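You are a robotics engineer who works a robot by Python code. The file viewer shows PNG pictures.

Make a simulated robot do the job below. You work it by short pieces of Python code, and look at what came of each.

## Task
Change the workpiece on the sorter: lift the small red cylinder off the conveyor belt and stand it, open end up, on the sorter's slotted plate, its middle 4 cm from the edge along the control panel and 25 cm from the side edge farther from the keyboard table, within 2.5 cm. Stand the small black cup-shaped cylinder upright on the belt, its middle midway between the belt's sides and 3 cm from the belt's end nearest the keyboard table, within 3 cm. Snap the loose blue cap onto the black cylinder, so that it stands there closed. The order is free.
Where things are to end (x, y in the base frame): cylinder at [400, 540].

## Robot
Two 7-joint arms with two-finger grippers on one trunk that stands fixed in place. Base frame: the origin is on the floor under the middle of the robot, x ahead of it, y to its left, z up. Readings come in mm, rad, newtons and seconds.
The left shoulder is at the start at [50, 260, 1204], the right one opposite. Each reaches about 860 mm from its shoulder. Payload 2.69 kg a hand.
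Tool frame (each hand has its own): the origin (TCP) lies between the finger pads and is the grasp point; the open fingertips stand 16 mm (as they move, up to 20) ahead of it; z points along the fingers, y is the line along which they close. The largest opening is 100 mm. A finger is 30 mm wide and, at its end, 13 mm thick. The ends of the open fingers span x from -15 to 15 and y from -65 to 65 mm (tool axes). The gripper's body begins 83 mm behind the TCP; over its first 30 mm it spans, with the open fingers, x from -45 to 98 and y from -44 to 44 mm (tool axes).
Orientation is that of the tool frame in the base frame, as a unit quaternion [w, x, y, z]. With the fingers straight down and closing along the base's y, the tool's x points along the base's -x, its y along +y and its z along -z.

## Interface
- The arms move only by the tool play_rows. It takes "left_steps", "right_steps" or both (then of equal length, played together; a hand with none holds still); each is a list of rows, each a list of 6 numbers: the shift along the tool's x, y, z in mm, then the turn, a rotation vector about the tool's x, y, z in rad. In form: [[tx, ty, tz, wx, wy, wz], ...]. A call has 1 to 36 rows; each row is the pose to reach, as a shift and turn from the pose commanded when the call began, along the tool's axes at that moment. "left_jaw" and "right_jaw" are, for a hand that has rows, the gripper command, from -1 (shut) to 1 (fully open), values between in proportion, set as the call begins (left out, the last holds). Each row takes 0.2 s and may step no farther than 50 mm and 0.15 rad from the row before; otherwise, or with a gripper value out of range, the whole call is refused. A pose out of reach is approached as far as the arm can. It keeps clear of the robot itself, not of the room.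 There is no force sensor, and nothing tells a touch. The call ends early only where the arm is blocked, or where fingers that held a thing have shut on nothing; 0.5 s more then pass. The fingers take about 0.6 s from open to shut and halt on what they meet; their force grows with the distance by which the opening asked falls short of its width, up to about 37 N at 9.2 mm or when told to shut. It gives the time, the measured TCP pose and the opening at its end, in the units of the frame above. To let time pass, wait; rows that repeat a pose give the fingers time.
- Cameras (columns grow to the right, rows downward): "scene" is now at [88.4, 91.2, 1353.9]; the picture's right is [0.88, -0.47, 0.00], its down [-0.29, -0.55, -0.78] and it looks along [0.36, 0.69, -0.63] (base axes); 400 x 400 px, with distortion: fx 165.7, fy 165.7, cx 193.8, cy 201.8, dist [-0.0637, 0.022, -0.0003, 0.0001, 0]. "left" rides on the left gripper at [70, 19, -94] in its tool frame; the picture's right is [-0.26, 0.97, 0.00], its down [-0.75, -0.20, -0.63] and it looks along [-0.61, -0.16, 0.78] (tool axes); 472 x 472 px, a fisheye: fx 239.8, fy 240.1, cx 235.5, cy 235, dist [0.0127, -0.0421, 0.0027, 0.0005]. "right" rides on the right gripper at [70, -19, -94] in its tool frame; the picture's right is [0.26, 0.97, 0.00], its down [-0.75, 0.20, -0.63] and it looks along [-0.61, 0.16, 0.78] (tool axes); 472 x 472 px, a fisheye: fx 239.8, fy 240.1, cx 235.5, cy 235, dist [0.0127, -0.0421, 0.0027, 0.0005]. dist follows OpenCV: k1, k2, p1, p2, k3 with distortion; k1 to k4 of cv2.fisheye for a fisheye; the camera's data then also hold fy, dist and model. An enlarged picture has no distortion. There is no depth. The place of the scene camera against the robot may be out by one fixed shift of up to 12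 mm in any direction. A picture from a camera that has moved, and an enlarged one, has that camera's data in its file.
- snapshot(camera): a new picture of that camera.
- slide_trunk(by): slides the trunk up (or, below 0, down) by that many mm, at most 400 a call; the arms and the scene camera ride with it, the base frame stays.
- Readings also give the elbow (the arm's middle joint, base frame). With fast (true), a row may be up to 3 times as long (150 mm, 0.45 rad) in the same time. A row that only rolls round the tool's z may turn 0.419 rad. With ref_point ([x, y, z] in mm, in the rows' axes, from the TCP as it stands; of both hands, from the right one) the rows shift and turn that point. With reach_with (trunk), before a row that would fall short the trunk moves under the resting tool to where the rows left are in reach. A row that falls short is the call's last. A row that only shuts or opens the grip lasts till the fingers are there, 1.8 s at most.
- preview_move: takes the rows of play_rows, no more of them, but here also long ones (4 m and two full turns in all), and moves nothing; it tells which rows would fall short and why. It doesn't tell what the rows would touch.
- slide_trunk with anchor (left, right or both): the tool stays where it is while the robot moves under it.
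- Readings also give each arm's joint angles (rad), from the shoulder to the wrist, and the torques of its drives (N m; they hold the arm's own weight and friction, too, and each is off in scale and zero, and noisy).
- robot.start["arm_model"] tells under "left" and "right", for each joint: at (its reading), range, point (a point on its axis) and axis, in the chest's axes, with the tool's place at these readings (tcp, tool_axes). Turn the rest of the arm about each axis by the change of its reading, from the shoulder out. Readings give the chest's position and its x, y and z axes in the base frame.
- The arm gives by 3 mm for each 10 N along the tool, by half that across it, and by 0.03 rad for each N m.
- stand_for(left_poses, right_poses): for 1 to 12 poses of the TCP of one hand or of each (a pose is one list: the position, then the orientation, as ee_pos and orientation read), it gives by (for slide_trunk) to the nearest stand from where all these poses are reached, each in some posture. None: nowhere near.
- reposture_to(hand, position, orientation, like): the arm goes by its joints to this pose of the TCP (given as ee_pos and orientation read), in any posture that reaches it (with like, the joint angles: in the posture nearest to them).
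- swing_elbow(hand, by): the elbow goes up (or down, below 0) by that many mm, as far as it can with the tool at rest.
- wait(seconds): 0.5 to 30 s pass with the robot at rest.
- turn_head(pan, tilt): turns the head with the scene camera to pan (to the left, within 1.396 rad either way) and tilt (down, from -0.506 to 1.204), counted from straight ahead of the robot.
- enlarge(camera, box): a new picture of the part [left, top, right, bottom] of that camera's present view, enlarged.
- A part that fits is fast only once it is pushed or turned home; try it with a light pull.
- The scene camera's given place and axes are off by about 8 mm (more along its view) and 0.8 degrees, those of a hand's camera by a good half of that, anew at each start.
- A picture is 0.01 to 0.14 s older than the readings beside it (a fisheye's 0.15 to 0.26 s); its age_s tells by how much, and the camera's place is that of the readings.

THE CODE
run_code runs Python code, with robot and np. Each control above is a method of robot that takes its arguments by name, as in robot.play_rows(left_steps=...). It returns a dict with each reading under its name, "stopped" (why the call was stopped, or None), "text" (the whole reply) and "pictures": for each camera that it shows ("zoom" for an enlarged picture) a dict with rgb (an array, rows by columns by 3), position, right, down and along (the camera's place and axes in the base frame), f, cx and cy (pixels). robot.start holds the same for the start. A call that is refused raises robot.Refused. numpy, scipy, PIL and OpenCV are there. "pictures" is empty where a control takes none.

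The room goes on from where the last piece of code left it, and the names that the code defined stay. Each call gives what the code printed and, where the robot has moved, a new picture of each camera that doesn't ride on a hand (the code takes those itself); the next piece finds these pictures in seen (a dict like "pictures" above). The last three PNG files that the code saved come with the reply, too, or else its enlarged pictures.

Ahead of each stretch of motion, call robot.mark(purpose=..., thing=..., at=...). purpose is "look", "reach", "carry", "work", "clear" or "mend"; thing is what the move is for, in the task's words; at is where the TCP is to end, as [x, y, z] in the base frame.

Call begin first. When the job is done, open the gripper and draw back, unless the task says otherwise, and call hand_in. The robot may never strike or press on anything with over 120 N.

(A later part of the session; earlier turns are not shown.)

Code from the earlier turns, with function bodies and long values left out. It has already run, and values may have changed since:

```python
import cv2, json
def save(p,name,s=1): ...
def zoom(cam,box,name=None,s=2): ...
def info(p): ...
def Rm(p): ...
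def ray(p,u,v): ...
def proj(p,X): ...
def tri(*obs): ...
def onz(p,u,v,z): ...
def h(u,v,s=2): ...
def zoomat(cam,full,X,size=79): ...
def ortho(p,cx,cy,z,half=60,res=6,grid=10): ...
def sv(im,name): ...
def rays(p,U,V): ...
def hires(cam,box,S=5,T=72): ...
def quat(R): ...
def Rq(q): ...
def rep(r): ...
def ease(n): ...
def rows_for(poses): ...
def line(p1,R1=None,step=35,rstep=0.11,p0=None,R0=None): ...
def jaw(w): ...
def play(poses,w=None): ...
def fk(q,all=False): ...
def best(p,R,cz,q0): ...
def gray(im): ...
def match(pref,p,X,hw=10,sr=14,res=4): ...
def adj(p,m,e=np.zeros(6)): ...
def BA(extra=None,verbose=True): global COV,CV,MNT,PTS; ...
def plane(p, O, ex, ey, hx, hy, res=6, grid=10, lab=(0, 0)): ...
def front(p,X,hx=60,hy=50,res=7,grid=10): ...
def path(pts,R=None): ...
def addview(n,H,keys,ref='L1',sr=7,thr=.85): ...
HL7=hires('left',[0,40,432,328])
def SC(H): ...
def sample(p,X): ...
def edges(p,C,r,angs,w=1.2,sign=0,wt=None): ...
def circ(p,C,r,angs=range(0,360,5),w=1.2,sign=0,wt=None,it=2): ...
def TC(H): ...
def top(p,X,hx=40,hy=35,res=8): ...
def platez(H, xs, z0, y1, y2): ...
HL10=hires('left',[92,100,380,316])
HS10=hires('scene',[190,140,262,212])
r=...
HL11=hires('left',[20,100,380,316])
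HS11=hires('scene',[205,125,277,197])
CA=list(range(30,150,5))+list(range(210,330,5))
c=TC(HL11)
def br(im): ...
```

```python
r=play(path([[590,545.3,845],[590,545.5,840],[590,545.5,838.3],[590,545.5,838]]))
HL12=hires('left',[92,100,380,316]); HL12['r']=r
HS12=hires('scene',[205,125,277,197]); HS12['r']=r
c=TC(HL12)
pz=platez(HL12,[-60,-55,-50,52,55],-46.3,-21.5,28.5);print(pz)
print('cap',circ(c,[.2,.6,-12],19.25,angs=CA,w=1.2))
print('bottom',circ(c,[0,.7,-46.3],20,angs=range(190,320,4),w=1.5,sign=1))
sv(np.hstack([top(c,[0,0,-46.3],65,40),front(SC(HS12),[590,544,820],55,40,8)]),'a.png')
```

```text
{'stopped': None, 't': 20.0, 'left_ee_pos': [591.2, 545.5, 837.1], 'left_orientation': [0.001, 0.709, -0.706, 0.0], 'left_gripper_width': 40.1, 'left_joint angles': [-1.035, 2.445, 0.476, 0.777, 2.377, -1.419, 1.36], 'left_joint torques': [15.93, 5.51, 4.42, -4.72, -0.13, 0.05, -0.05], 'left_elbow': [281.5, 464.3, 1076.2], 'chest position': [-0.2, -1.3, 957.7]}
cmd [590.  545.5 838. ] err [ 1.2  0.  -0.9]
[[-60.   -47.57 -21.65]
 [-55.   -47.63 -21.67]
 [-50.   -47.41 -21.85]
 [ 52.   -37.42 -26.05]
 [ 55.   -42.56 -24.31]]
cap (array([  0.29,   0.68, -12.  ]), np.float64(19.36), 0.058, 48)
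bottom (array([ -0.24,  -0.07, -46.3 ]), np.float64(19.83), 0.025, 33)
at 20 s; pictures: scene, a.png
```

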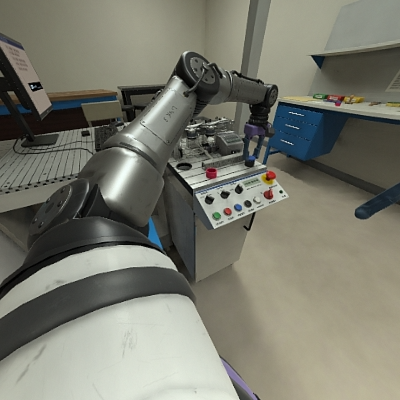

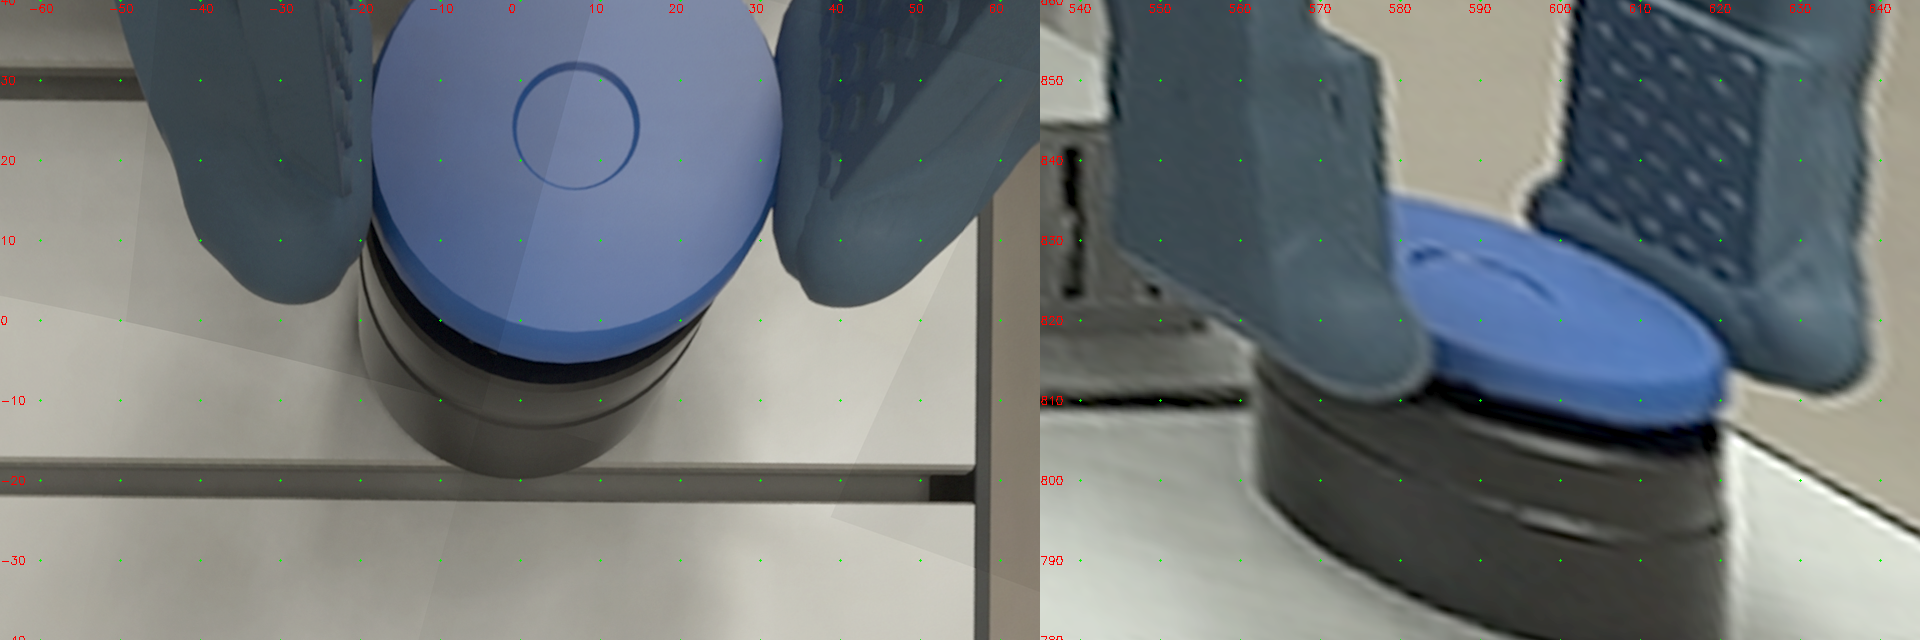

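```python
robot.mark(purpose='work',thing='blue cap',at=[590,545,831])
r=play(path([[589.8,545.5,z] for z in (835,832,829,826.5,825)]))
HL13=hires('left',[92,100,380,316]); HL13['r']=r
HS13=hires('scene',[205,125,277,197]); HS13['r']=r
c=TC(HL13)
pz=platez(HL13,[-60,-55,-50],-41,-21.5,28.5);print(pz,HL13['position'])
print('cap',circ(c,[.2,.6,-12],19.25,angs=CA,w=1.2))
print('bottom',circ(c,[0,.7,pz[:,1].mean()],20,angs=range(190,320,4),w=1.5,sign=1))
sv(np.hstack([top(c,[0,-5,-12],55,40),front(SC(HS13),[590,544,815],55,40,8)]),'a.png')
```

```text
{'stopped': None, 't': 21.3, 'left_ee_pos': [590.3, 546.0, 831.8], 'left_orientation': [-0.001, 0.708, -0.706, 0.002], 'left_gripper_width': 40.1, 'left_joint angles': [-1.044, 2.44, 0.48, 0.785, 2.375, -1.403, 1.361], 'left_joint torques': [8.39, 3.01, 2.35, -2.31, -0.32, 0.32, -0.08], 'left_elbow': [281.4, 464.8, 1073.0], 'chest position': [-1.3, -0.3, 958.7]}
cmd [589.8 545.5 825. ] err [0.5 0.5 6.8]
[[-60.   -40.68 -21.42]
 [-55.   -40.74 -21.42]
 [-50.   -40.68 -21.54]] [572.9 474.3 925.9]
cap (array([  0.28,   0.7 , -12.  ]), np.float64(19.35), 0.065, 48)
bottom (array([  0.32,   0.89, -40.7 ]), np.float64(20.12), 0.042, 33)
at 21 s; pictures: scene, a.png
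```

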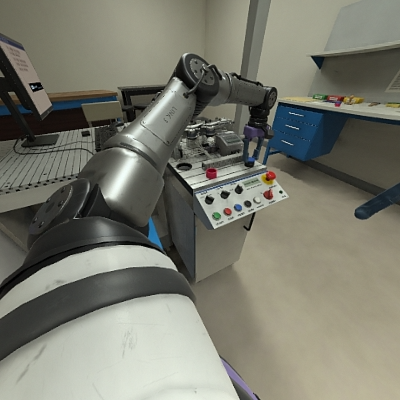

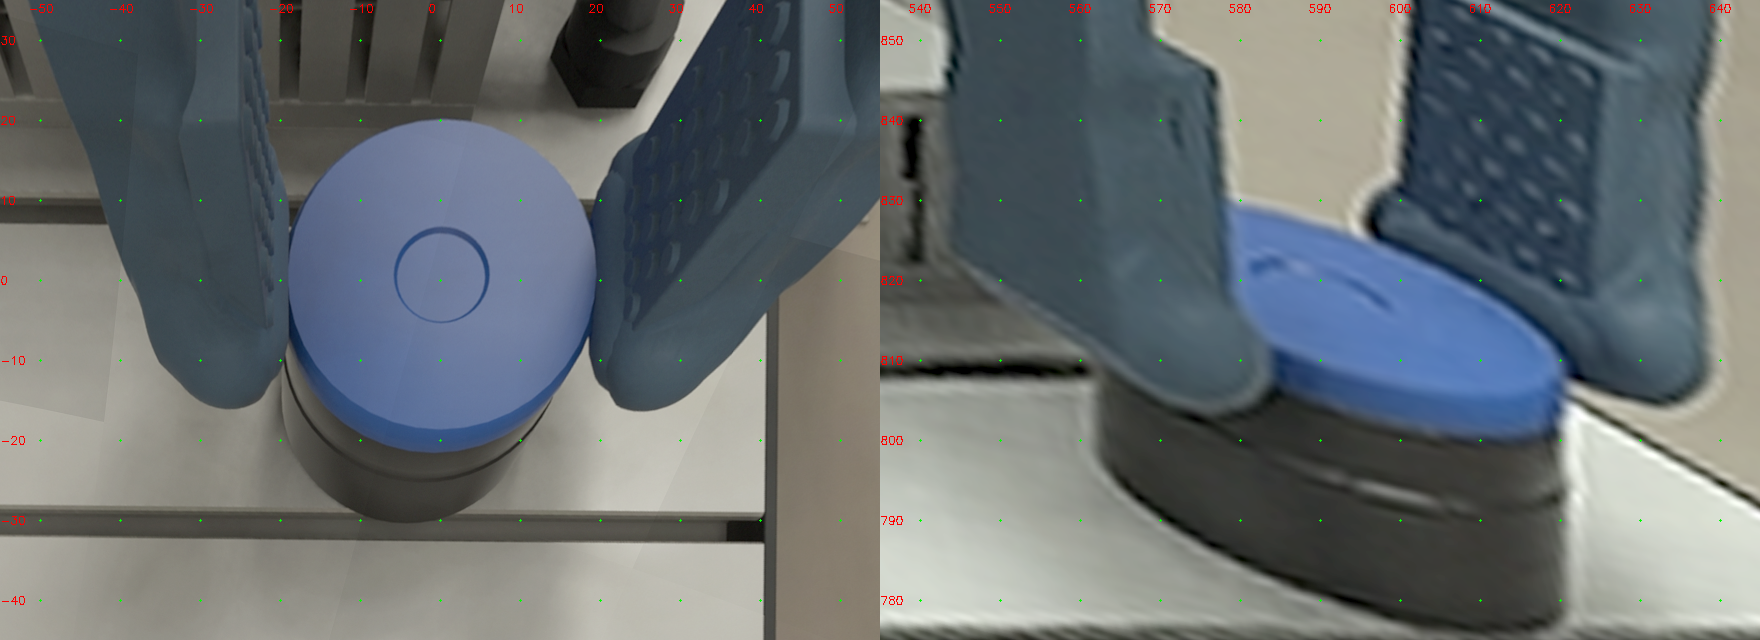

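```python
def force(r,r0):
    q=r['left_joint angles'];P,RR,pts,ax=fk(q,True)
    J=np.array([np.cross(ax[i],(P+[0,0,-14]-pts[i])/1000) for i in range(7)])
    d=np.array(r['left_joint torques'])-np.array(r0['left_joint torques'])
    F=np.linalg.lstsq(J,d,rcond=None)[0];return F.round(1),round(float(J[:,2]@d/(J[:,2]@J[:,2])),1)
print(force(HL13['r'],HL12['r']),force(HL13['r'],HL11['r']))
z=zoom('scene',[240,152,262,174]);z2=zoom('left',[190,150,270,230])
sv(np.hstack([cv2.resize(br(z['rgb']),(900,900),interpolation=cv2.INTER_CUBIC),cv2.resize(br(z2['rgb']),(900,900),interpolation=cv2.INTER_CUBIC)]),'a.png')
```

```text
(array([  1.6,   1.6, -14.1]), -13.6) (array([ -0. ,   1.9, -13.3]), -13.5)
at 21 s; pictures: a.png
```

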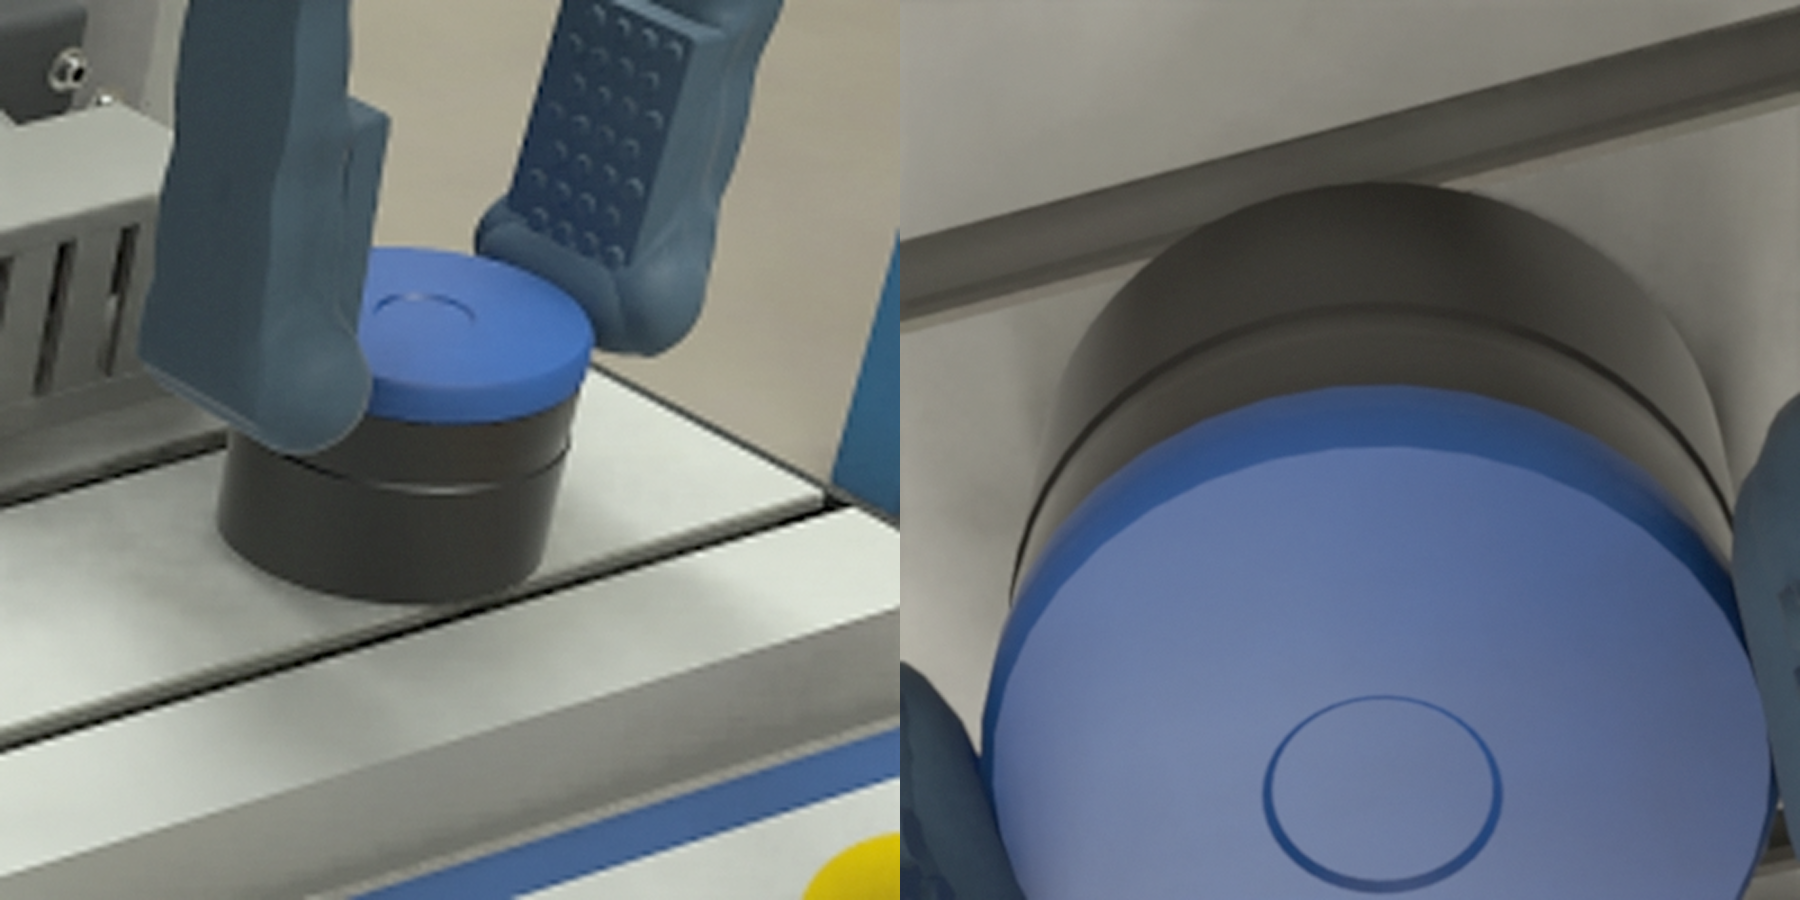

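```python
r=play(path([[589.8,545.3,z] for z in (822,819.5,817.5)]))
print(force(r,HL12['r']))
HL14=hires('left',[92,100,380,316]); HL14['r']=r
c=TC(HL14)
pz=platez(HL14,[-60,-55,-50],-41,-21.5,28.5);print(pz,HL14['position'])
print('cap',circ(c,[.2,.6,-12],19.25,angs=CA,w=1.2))
print('bottom',circ(c,[0,.7,-40.7],20,angs=range(190,320,4),w=1.5,sign=1))
z=zoom('scene',[240,152,262,174]);z2=zoom('left',[190,150,270,230])
sv(np.hstack([cv2.resize(br(z['rgb']),(900,900),interpolation=cv2.INTER_CUBIC),cv2.resize(br(z2['rgb']),(900,900),interpolation=cv2.INTER_CUBIC)]),'a.png')
```

```text
{'stopped': None, 't': 22.1, 'left_ee_pos': [590.5, 545.8, 831.7], 'left_orientation': [-0.002, 0.708, -0.706, 0.002], 'left_gripper_width': 40.1, 'left_joint angles': [-1.051, 2.442, 0.482, 0.777, 2.375, -1.403, 1.36], 'left_joint torques': [3.31, 3.41, 1.61, 1.24, 0.2, 0.89, -0.01], 'left_elbow': [282.9, 464.6, 1072.8], 'chest position': [-1.8, -1.7, 958.6]}
cmd [589.8 545.3 817.5] err [ 0.7  0.5 14.2]
(array([  3.3,  -1.5, -24.5]), -22.9)
[[-60.   -40.74 -21.18]
 [-55.   -40.74 -21.24]
 [-50.   -40.74 -21.34]] [571.7 473.  925.2]
cap (array([  0.3 ,   0.68, -12.  ]), np.float64(19.34), 0.066, 48)
bottom (array([  0.32,   0.68, -40.7 ]), np.float64(19.96), 0.036, 33)
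at 22 s; pictures: scene, a.png
```

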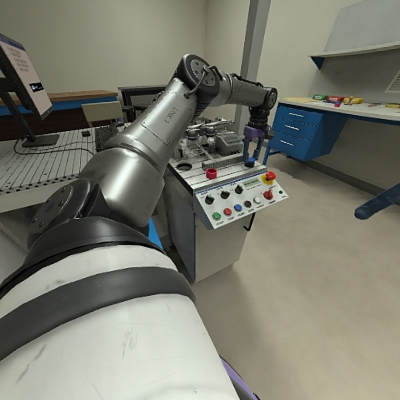

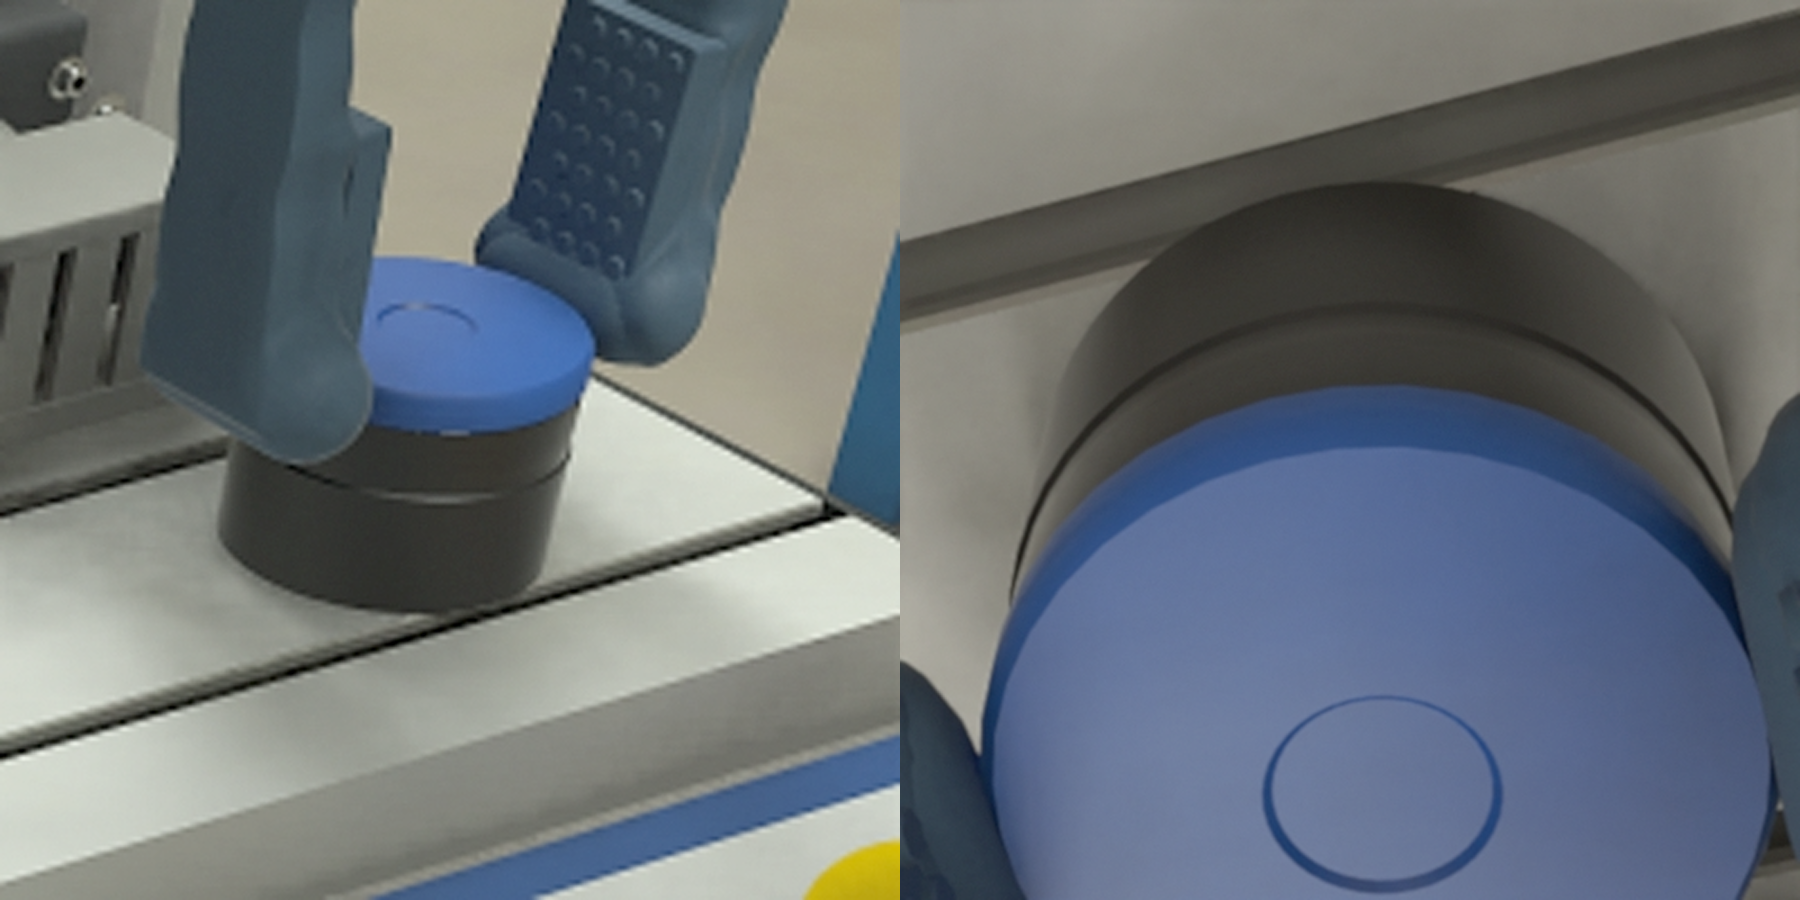

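```python
robot.mark(purpose='work',thing='blue cap',at=[590,545,841])
r=play(path([[589.8,545.3,z] for z in (824,831,837,841)]))
HL15=hires('left',[92,100,380,316]); HL15['r']=r
c=TC(HL15)
pz=platez(HL15,[-60,-55,-50],-51,-21.5,28.5);print(pz,HL15['position'])
print('cap',circ(c,[.2,.6,-12],19.25,angs=CA,w=1.2))
print('bottom',circ(c,[0,.7,-40.7],20,angs=range(190,320,4),w=1.5,sign=1))
z=zoom('scene',[240,152,262,174]);z2=zoom('left',[190,150,270,230])
sv(np.hstack([cv2.resize(br(z['rgb']),(900,900),interpolation=cv2.INTER_CUBIC),cv2.resize(br(z2['rgb']),(900,900),interpolation=cv2.INTER_CUBIC)]),'a.png')
```

```text
{'stopped': None, 't': 23.2, 'left_ee_pos': [590.4, 545.0, 841.0], 'left_orientation': [0.0, 0.708, -0.706, 0.001], 'left_gripper_width': 40.1, 'left_joint angles': [-1.033, 2.445, 0.483, 0.773, 2.372, -1.426, 1.36], 'left_joint torques': [15.54, 6.52, 4.26, -5.06, -0.01, -0.13, -0.1], 'left_elbow': [281.0, 463.5, 1079.0], 'chest position': [0.8, -0.5, 958.6]}
cmd [589.8 545.3 841. ] err [ 0.6 -0.3  0. ]
[[-60.   -49.15 -21.7 ]
 [-55.   -49.1  -21.78]
 [-50.   -48.99 -21.92]] [572.8 474.6 933.7]
cap (array([  0.31,   0.69, -12.  ]), np.float64(19.34), 0.064, 48)
bottom (array([  0.4 ,   1.26, -40.7 ]), np.float64(20.48), 0.032, 33)
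at 23 s; pictures: scene, a.png
```

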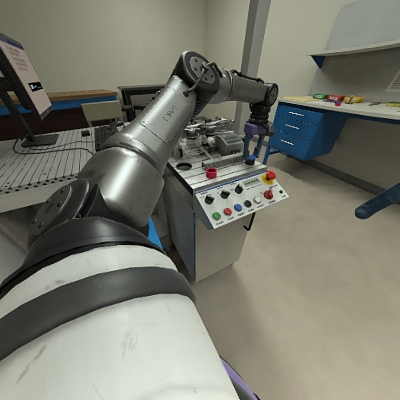

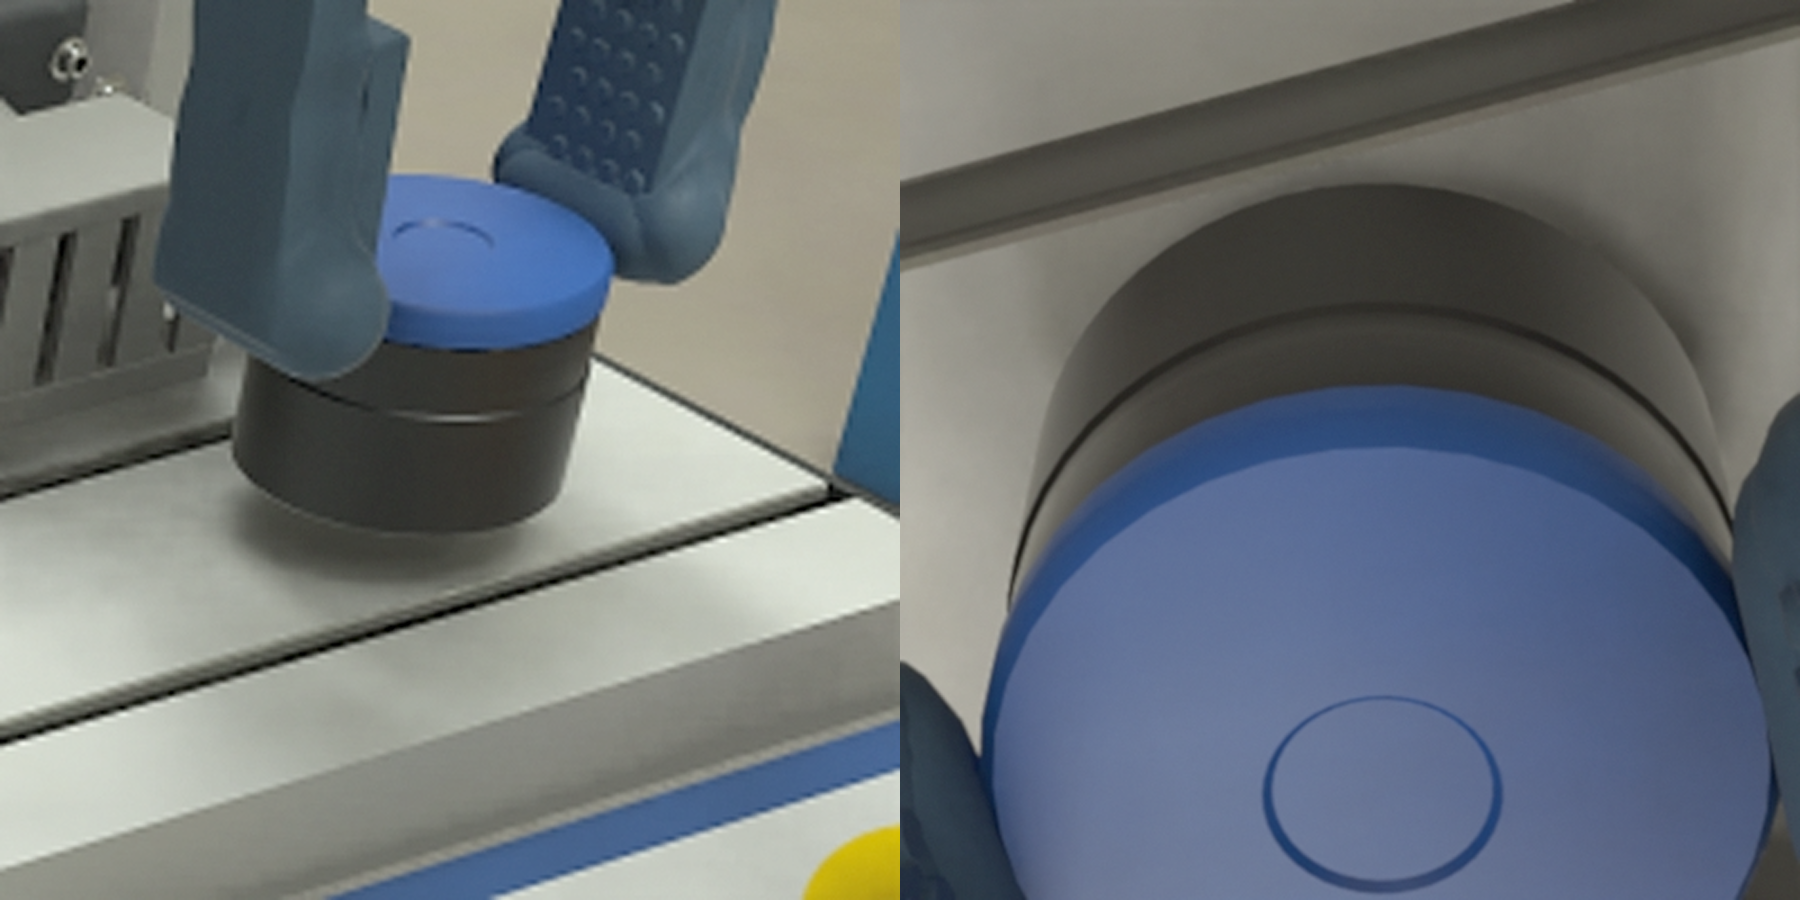

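```python
P=path([[587,545,856],[576,545,882],[556,549,910],[529,561,936],[498,582,958],[465,611,973],[431,644,982],[398,679,986],[369,714,987],[346,746,984],[333,768,978],[328,778,973],[327.5,780,971]])
pv=robot.preview_move(left_steps=rows_for(P+path([[327.5,780,946],[327.5,780,985],[345,700,1020]])))['text'];print(pv)
assert 'every row' in pv
robot.mark(purpose='carry',thing='small black cup-shaped cylinder',at=[327.5,780,949])
r=play(P)
HL16=hires('left',[92,60,380,348]); HL16['r']=r
c=TC(HL16)
print(HL16['position'])
print('cap',circ(c,[.2,.6,-12],19.25,angs=CA,w=1.2))
sv(np.hstack([top(c,[10,-10,-50],90,65,6),top(CV['L2'],[337,770,921],60,65,6)]),'a.png')
```

```text
every row is in reach
{'stopped': None, 't': 26.3, 'left_ee_pos': [329.0, 780.6, 969.5], 'left_orientation': [0.001, 0.708, -0.706, 0.0], 'left_gripper_width': 40.1, 'left_joint angles': [-0.316, 2.014, 0.199, 0.661, 1.948, -1.813, 0.826], 'left_joint torques': [6.9, 17.97, 4.7, -1.99, -0.16, 0.07, -0.01], 'left_elbow': [116.0, 555.1, 1091.3], 'chest position': [0.9, -0.3, 958.7]}
cmd [327.5 780.  971. ] err [ 1.5  0.6 -1.5]
[ 309.8  709.3 1063.7]
cap (array([  0.25,   0.76, -12.  ]), np.float64(19.35), 0.064, 48)
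at 26 s; pictures: scene, a.png
```

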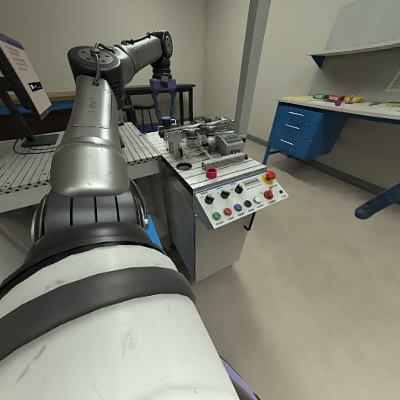

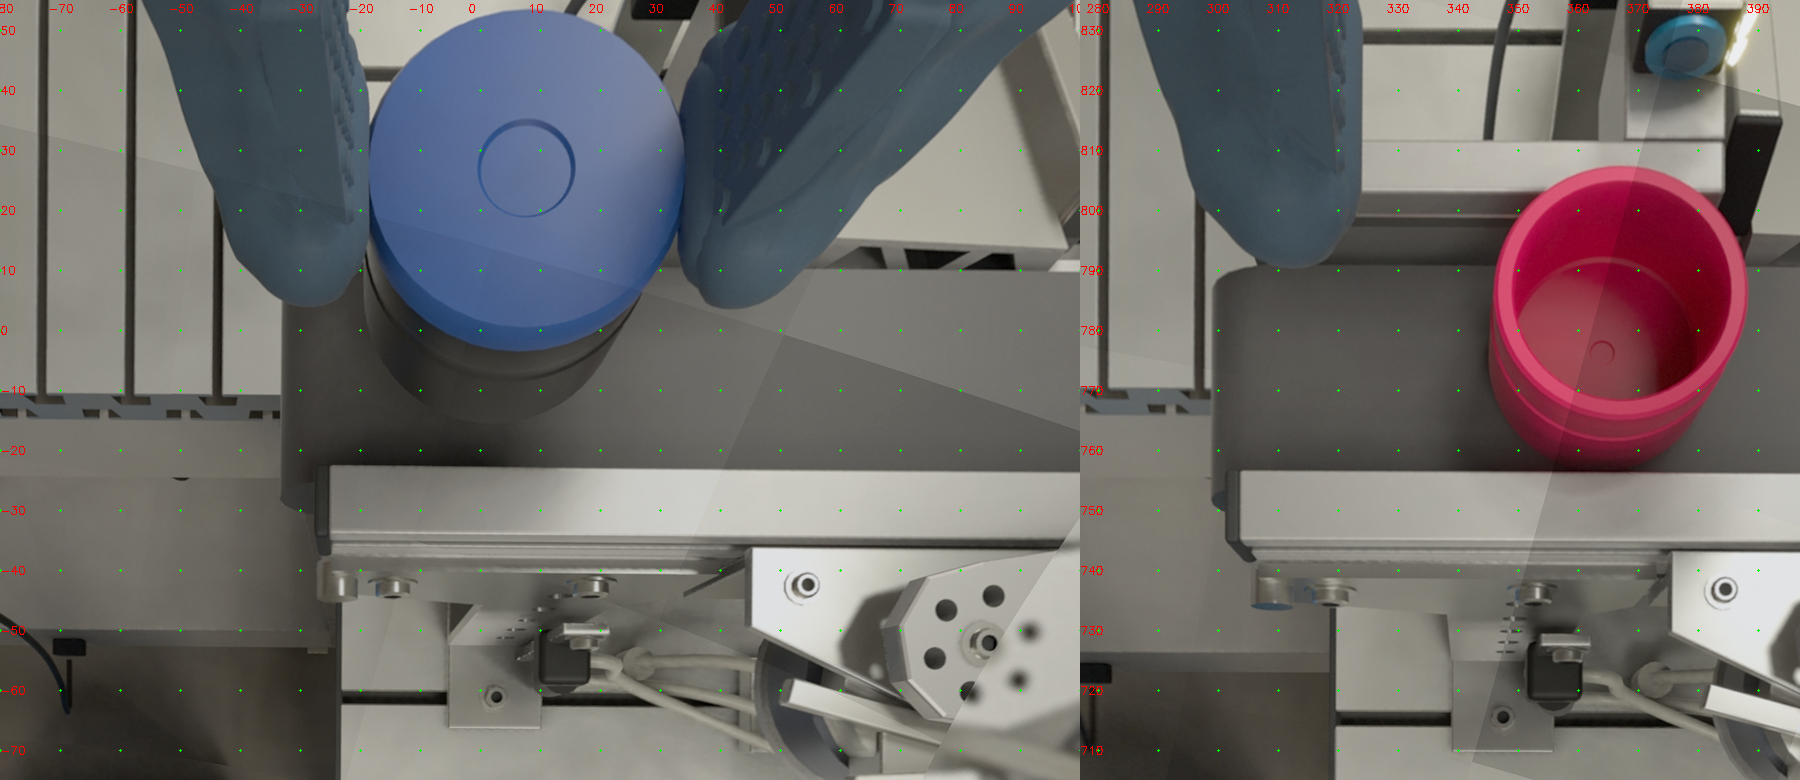

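```python
r=play(path([[327.3,780,z] for z in (966,959,953,949.5,948)]))
print(force(r,HL16['r']))
HL17=hires('left',[92,60,380,348]); HL17['r']=r
c=TC(HL17)
print(HL17['position'])
print('cap',circ(c,[.2,.6,-12],19.25,angs=CA,w=1.2))
z=zoom('scene',[148,108,188,148])
sv(np.hstack([top(c,[10,-10,-28],75,65,6),cv2.resize(br(z['rgb']),(780,780),interpolation=cv2.INTER_CUBIC)]),'a.png')
```

```text
{'stopped': None, 't': 27.4, 'left_ee_pos': [327.4, 779.6, 948.4], 'left_orientation': [-0.002, 0.708, -0.706, 0.002], 'left_gripper_width': 40.1, 'left_joint angles': [-0.26, 1.967, 0.175, 0.74, 1.913, -1.78, 0.866], 'left_joint torques': [4.96, 16.91, 4.61, -2.19, -0.2, -0.23, -0.14], 'left_elbow': [107.1, 564.9, 1082.0], 'chest position': [0.8, -0.8, 958.8]}
cmd [327.3 780.  948. ] err [ 0.1 -0.4  0.4]
(array([-0. , -0. , -2.8]), -2.8)
[ 308.4  708.1 1043. ]
cap (array([  0.25,   0.8 , -12.  ]), np.float64(19.38), 0.052, 48)
at 27 s; pictures: scene, a.png
```

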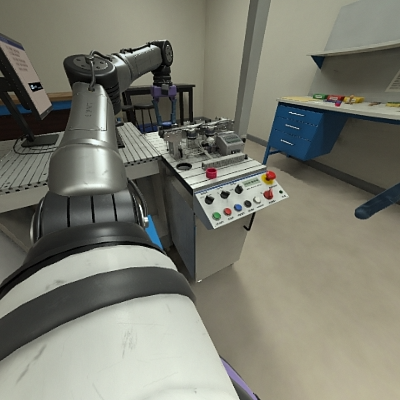

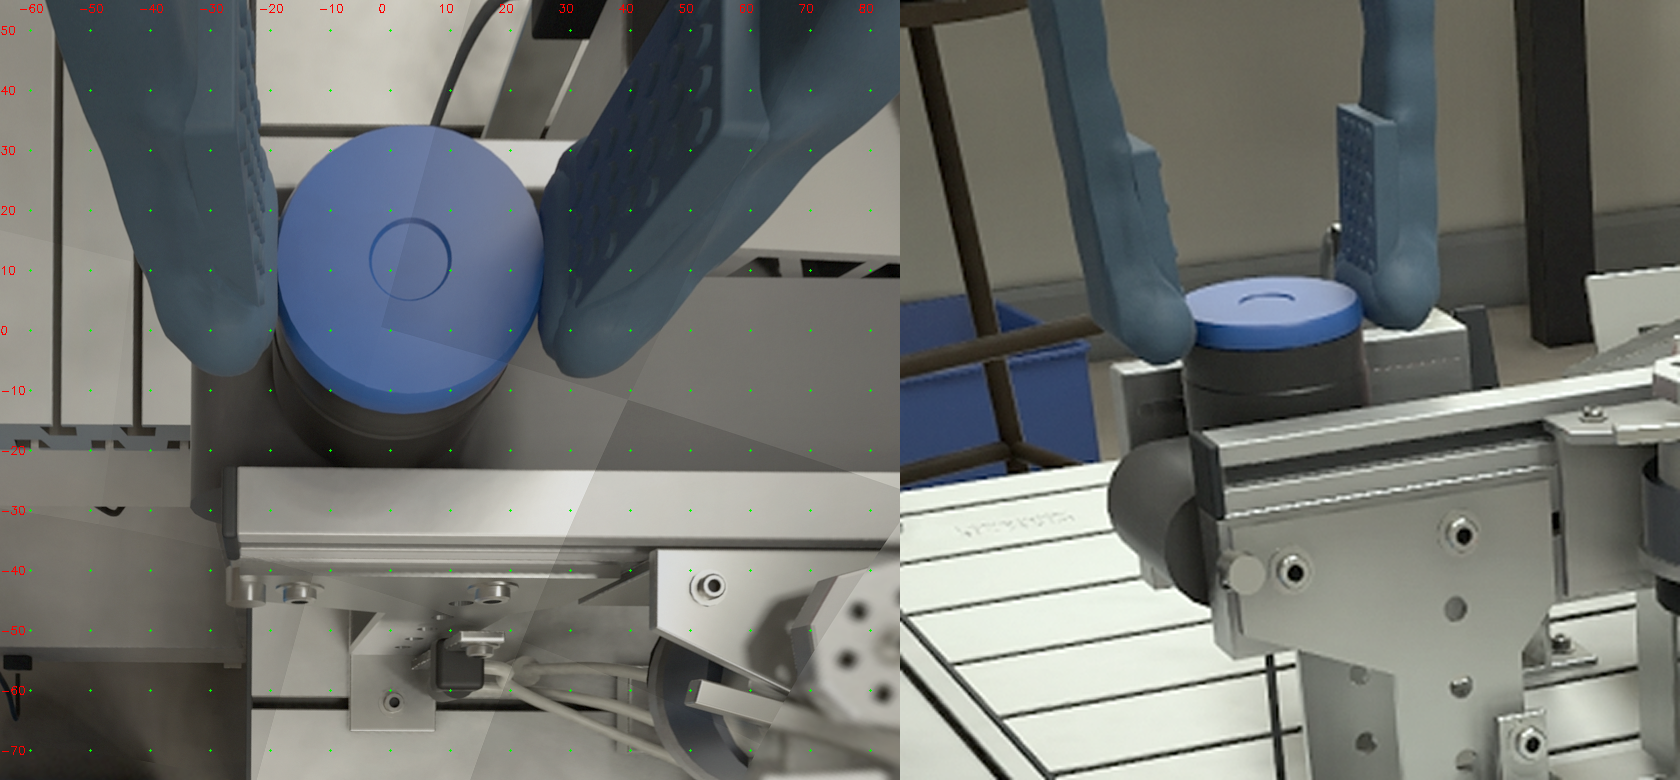

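```python
robot.mark(purpose='clear',thing='small black cup-shaped cylinder',at=[340,700,1025])
r=play(path([[327.3,780,948]]),w=70)
r=play(path([[327.3,780,956],[327.3,779,974],[329,768,994],[333,744,1011],[337.5,716,1021],[340,700,1025]]))
HL18=hires('left',[20,0,380,288]); HL18['r']=r
c=adj(HL18,MNT['L'])
print('cap',circ(c,[328,780,937],19.3,angs=range(0,180,5),w=2))
z=zoom('scene',[148,108,188,148]);z2=zoom('scene',[150,105,285,240])
sv(np.hstack([top(c,[335,780,937],65,65,6),cv2.resize(br(z['rgb']),(780,780),interpolation=cv2.INTER_CUBIC)]),'a.png')
HS18=hires('scene',[176,130,248,202])
sv(np.hstack([top(adj(HS18,MNT['S']),[400,541,815],50,50,8),cv2.resize(z2['rgb'],(800,800),interpolation=cv2.INTER_CUBIC)]),'b.png')
```

```text
{'stopped': None, 't': 28.2, 'left_ee_pos': [327.1, 779.7, 946.1], 'left_orientation': [0.0, 0.708, -0.706, 0.002], 'left_gripper_width': 69.8, 'left_joint angles': [-0.255, 1.963, 0.171, 0.747, 1.909, -1.778, 0.869], 'left_joint torques': [6.57, 18.99, 5.43, -2.05, -0.08, -0.01, -0.07], 'left_elbow': [99.8, 563.6, 1080.6], 'chest position': [0.8, -0.4, 958.6]}
cmd [327.3 780.  948. ] err [-0.2 -0.3 -1.9]
{'stopped': None, 't': 29.9, 'left_ee_pos': [340.2, 700.0, 1023.2], 'left_orientation': [0.0, 0.709, -0.706, 0.001], 'left_gripper_width': 69.8, 'left_joint angles': [-0.052, 2.093, 0.099, 0.986, 1.998, -1.876, 1.098], 'left_joint torques': [5.54, 16.6, 6.34, -2.71, 0.03, -0.07, -0.14], 'left_elbow': [78.1, 546.0, 1124.1], 'chest position': [0.8, -0.2, 958.8]}
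cmd [ 340.  700. 1025.] err [ 0.2  0.  -1.8]
cap (array([327.44, 779.94, 937.  ]), np.float64(18.6), 0.262, 36)
at 30 s; pictures: scene, a.png, b.png
```

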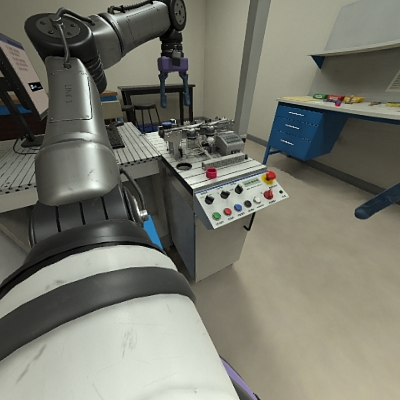

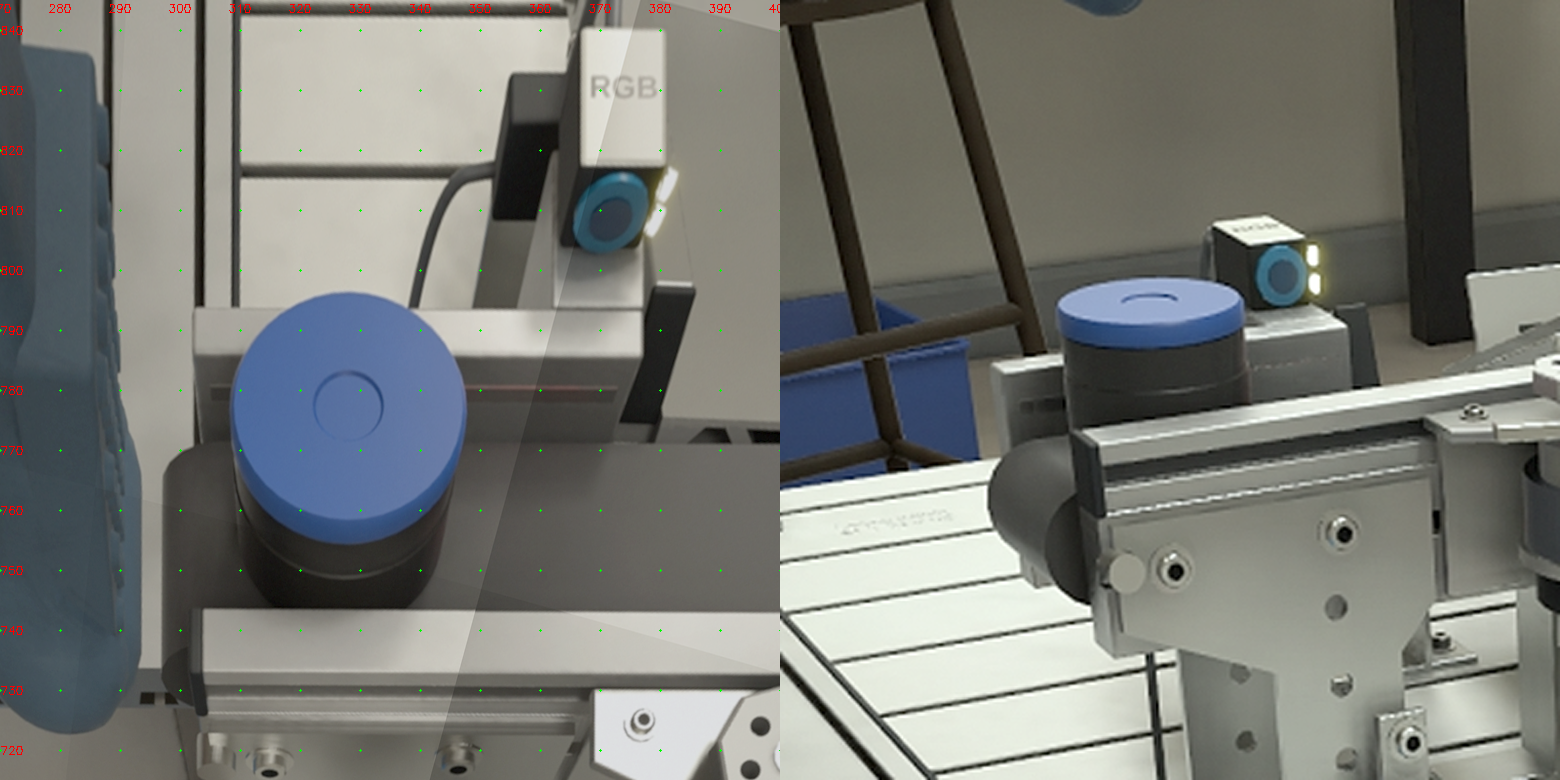

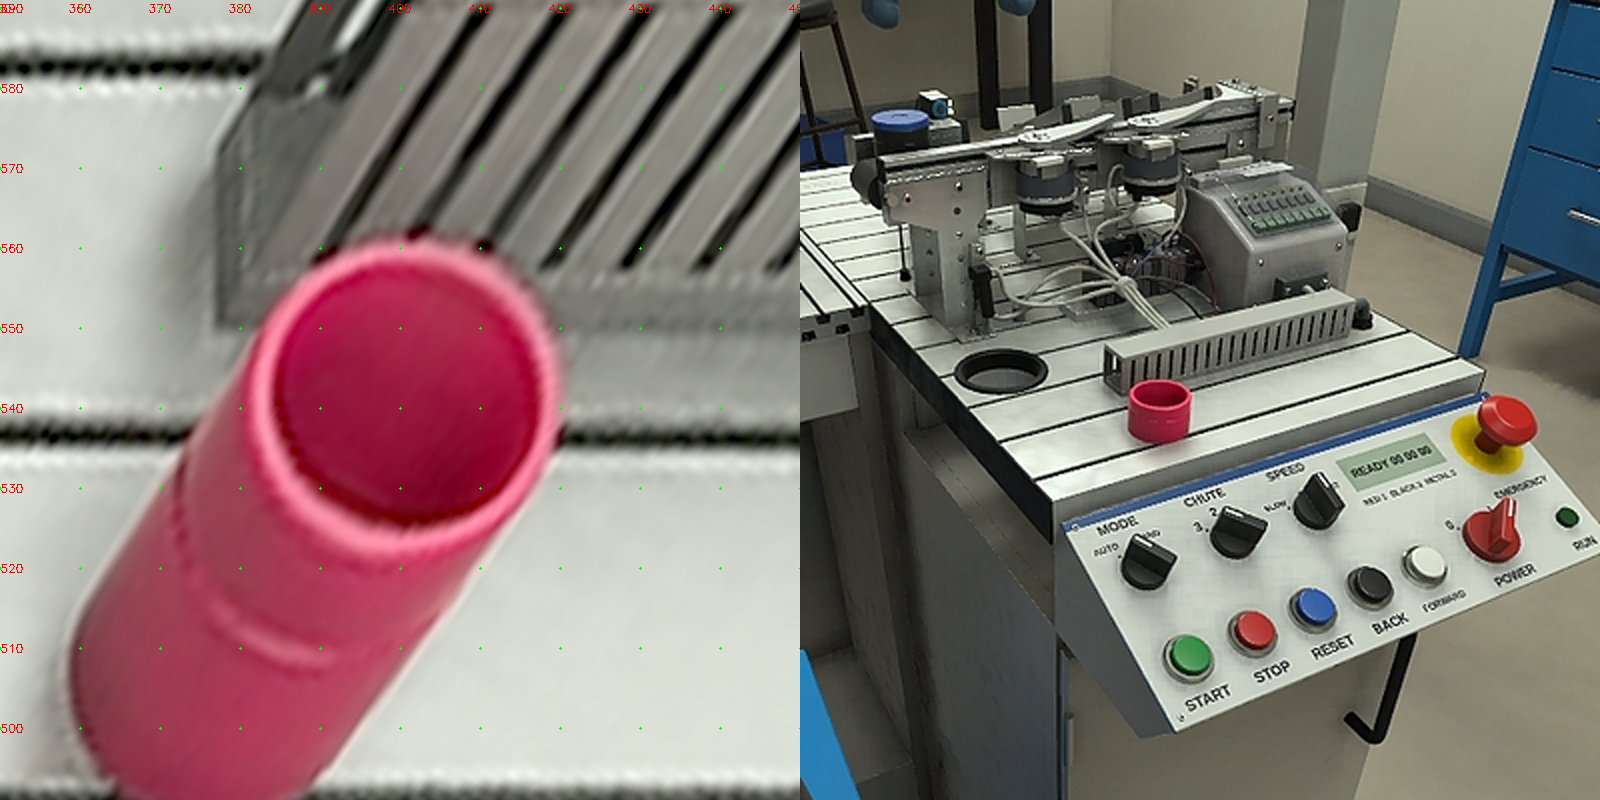

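Request:
hand_in()

```text
Handed in.
```

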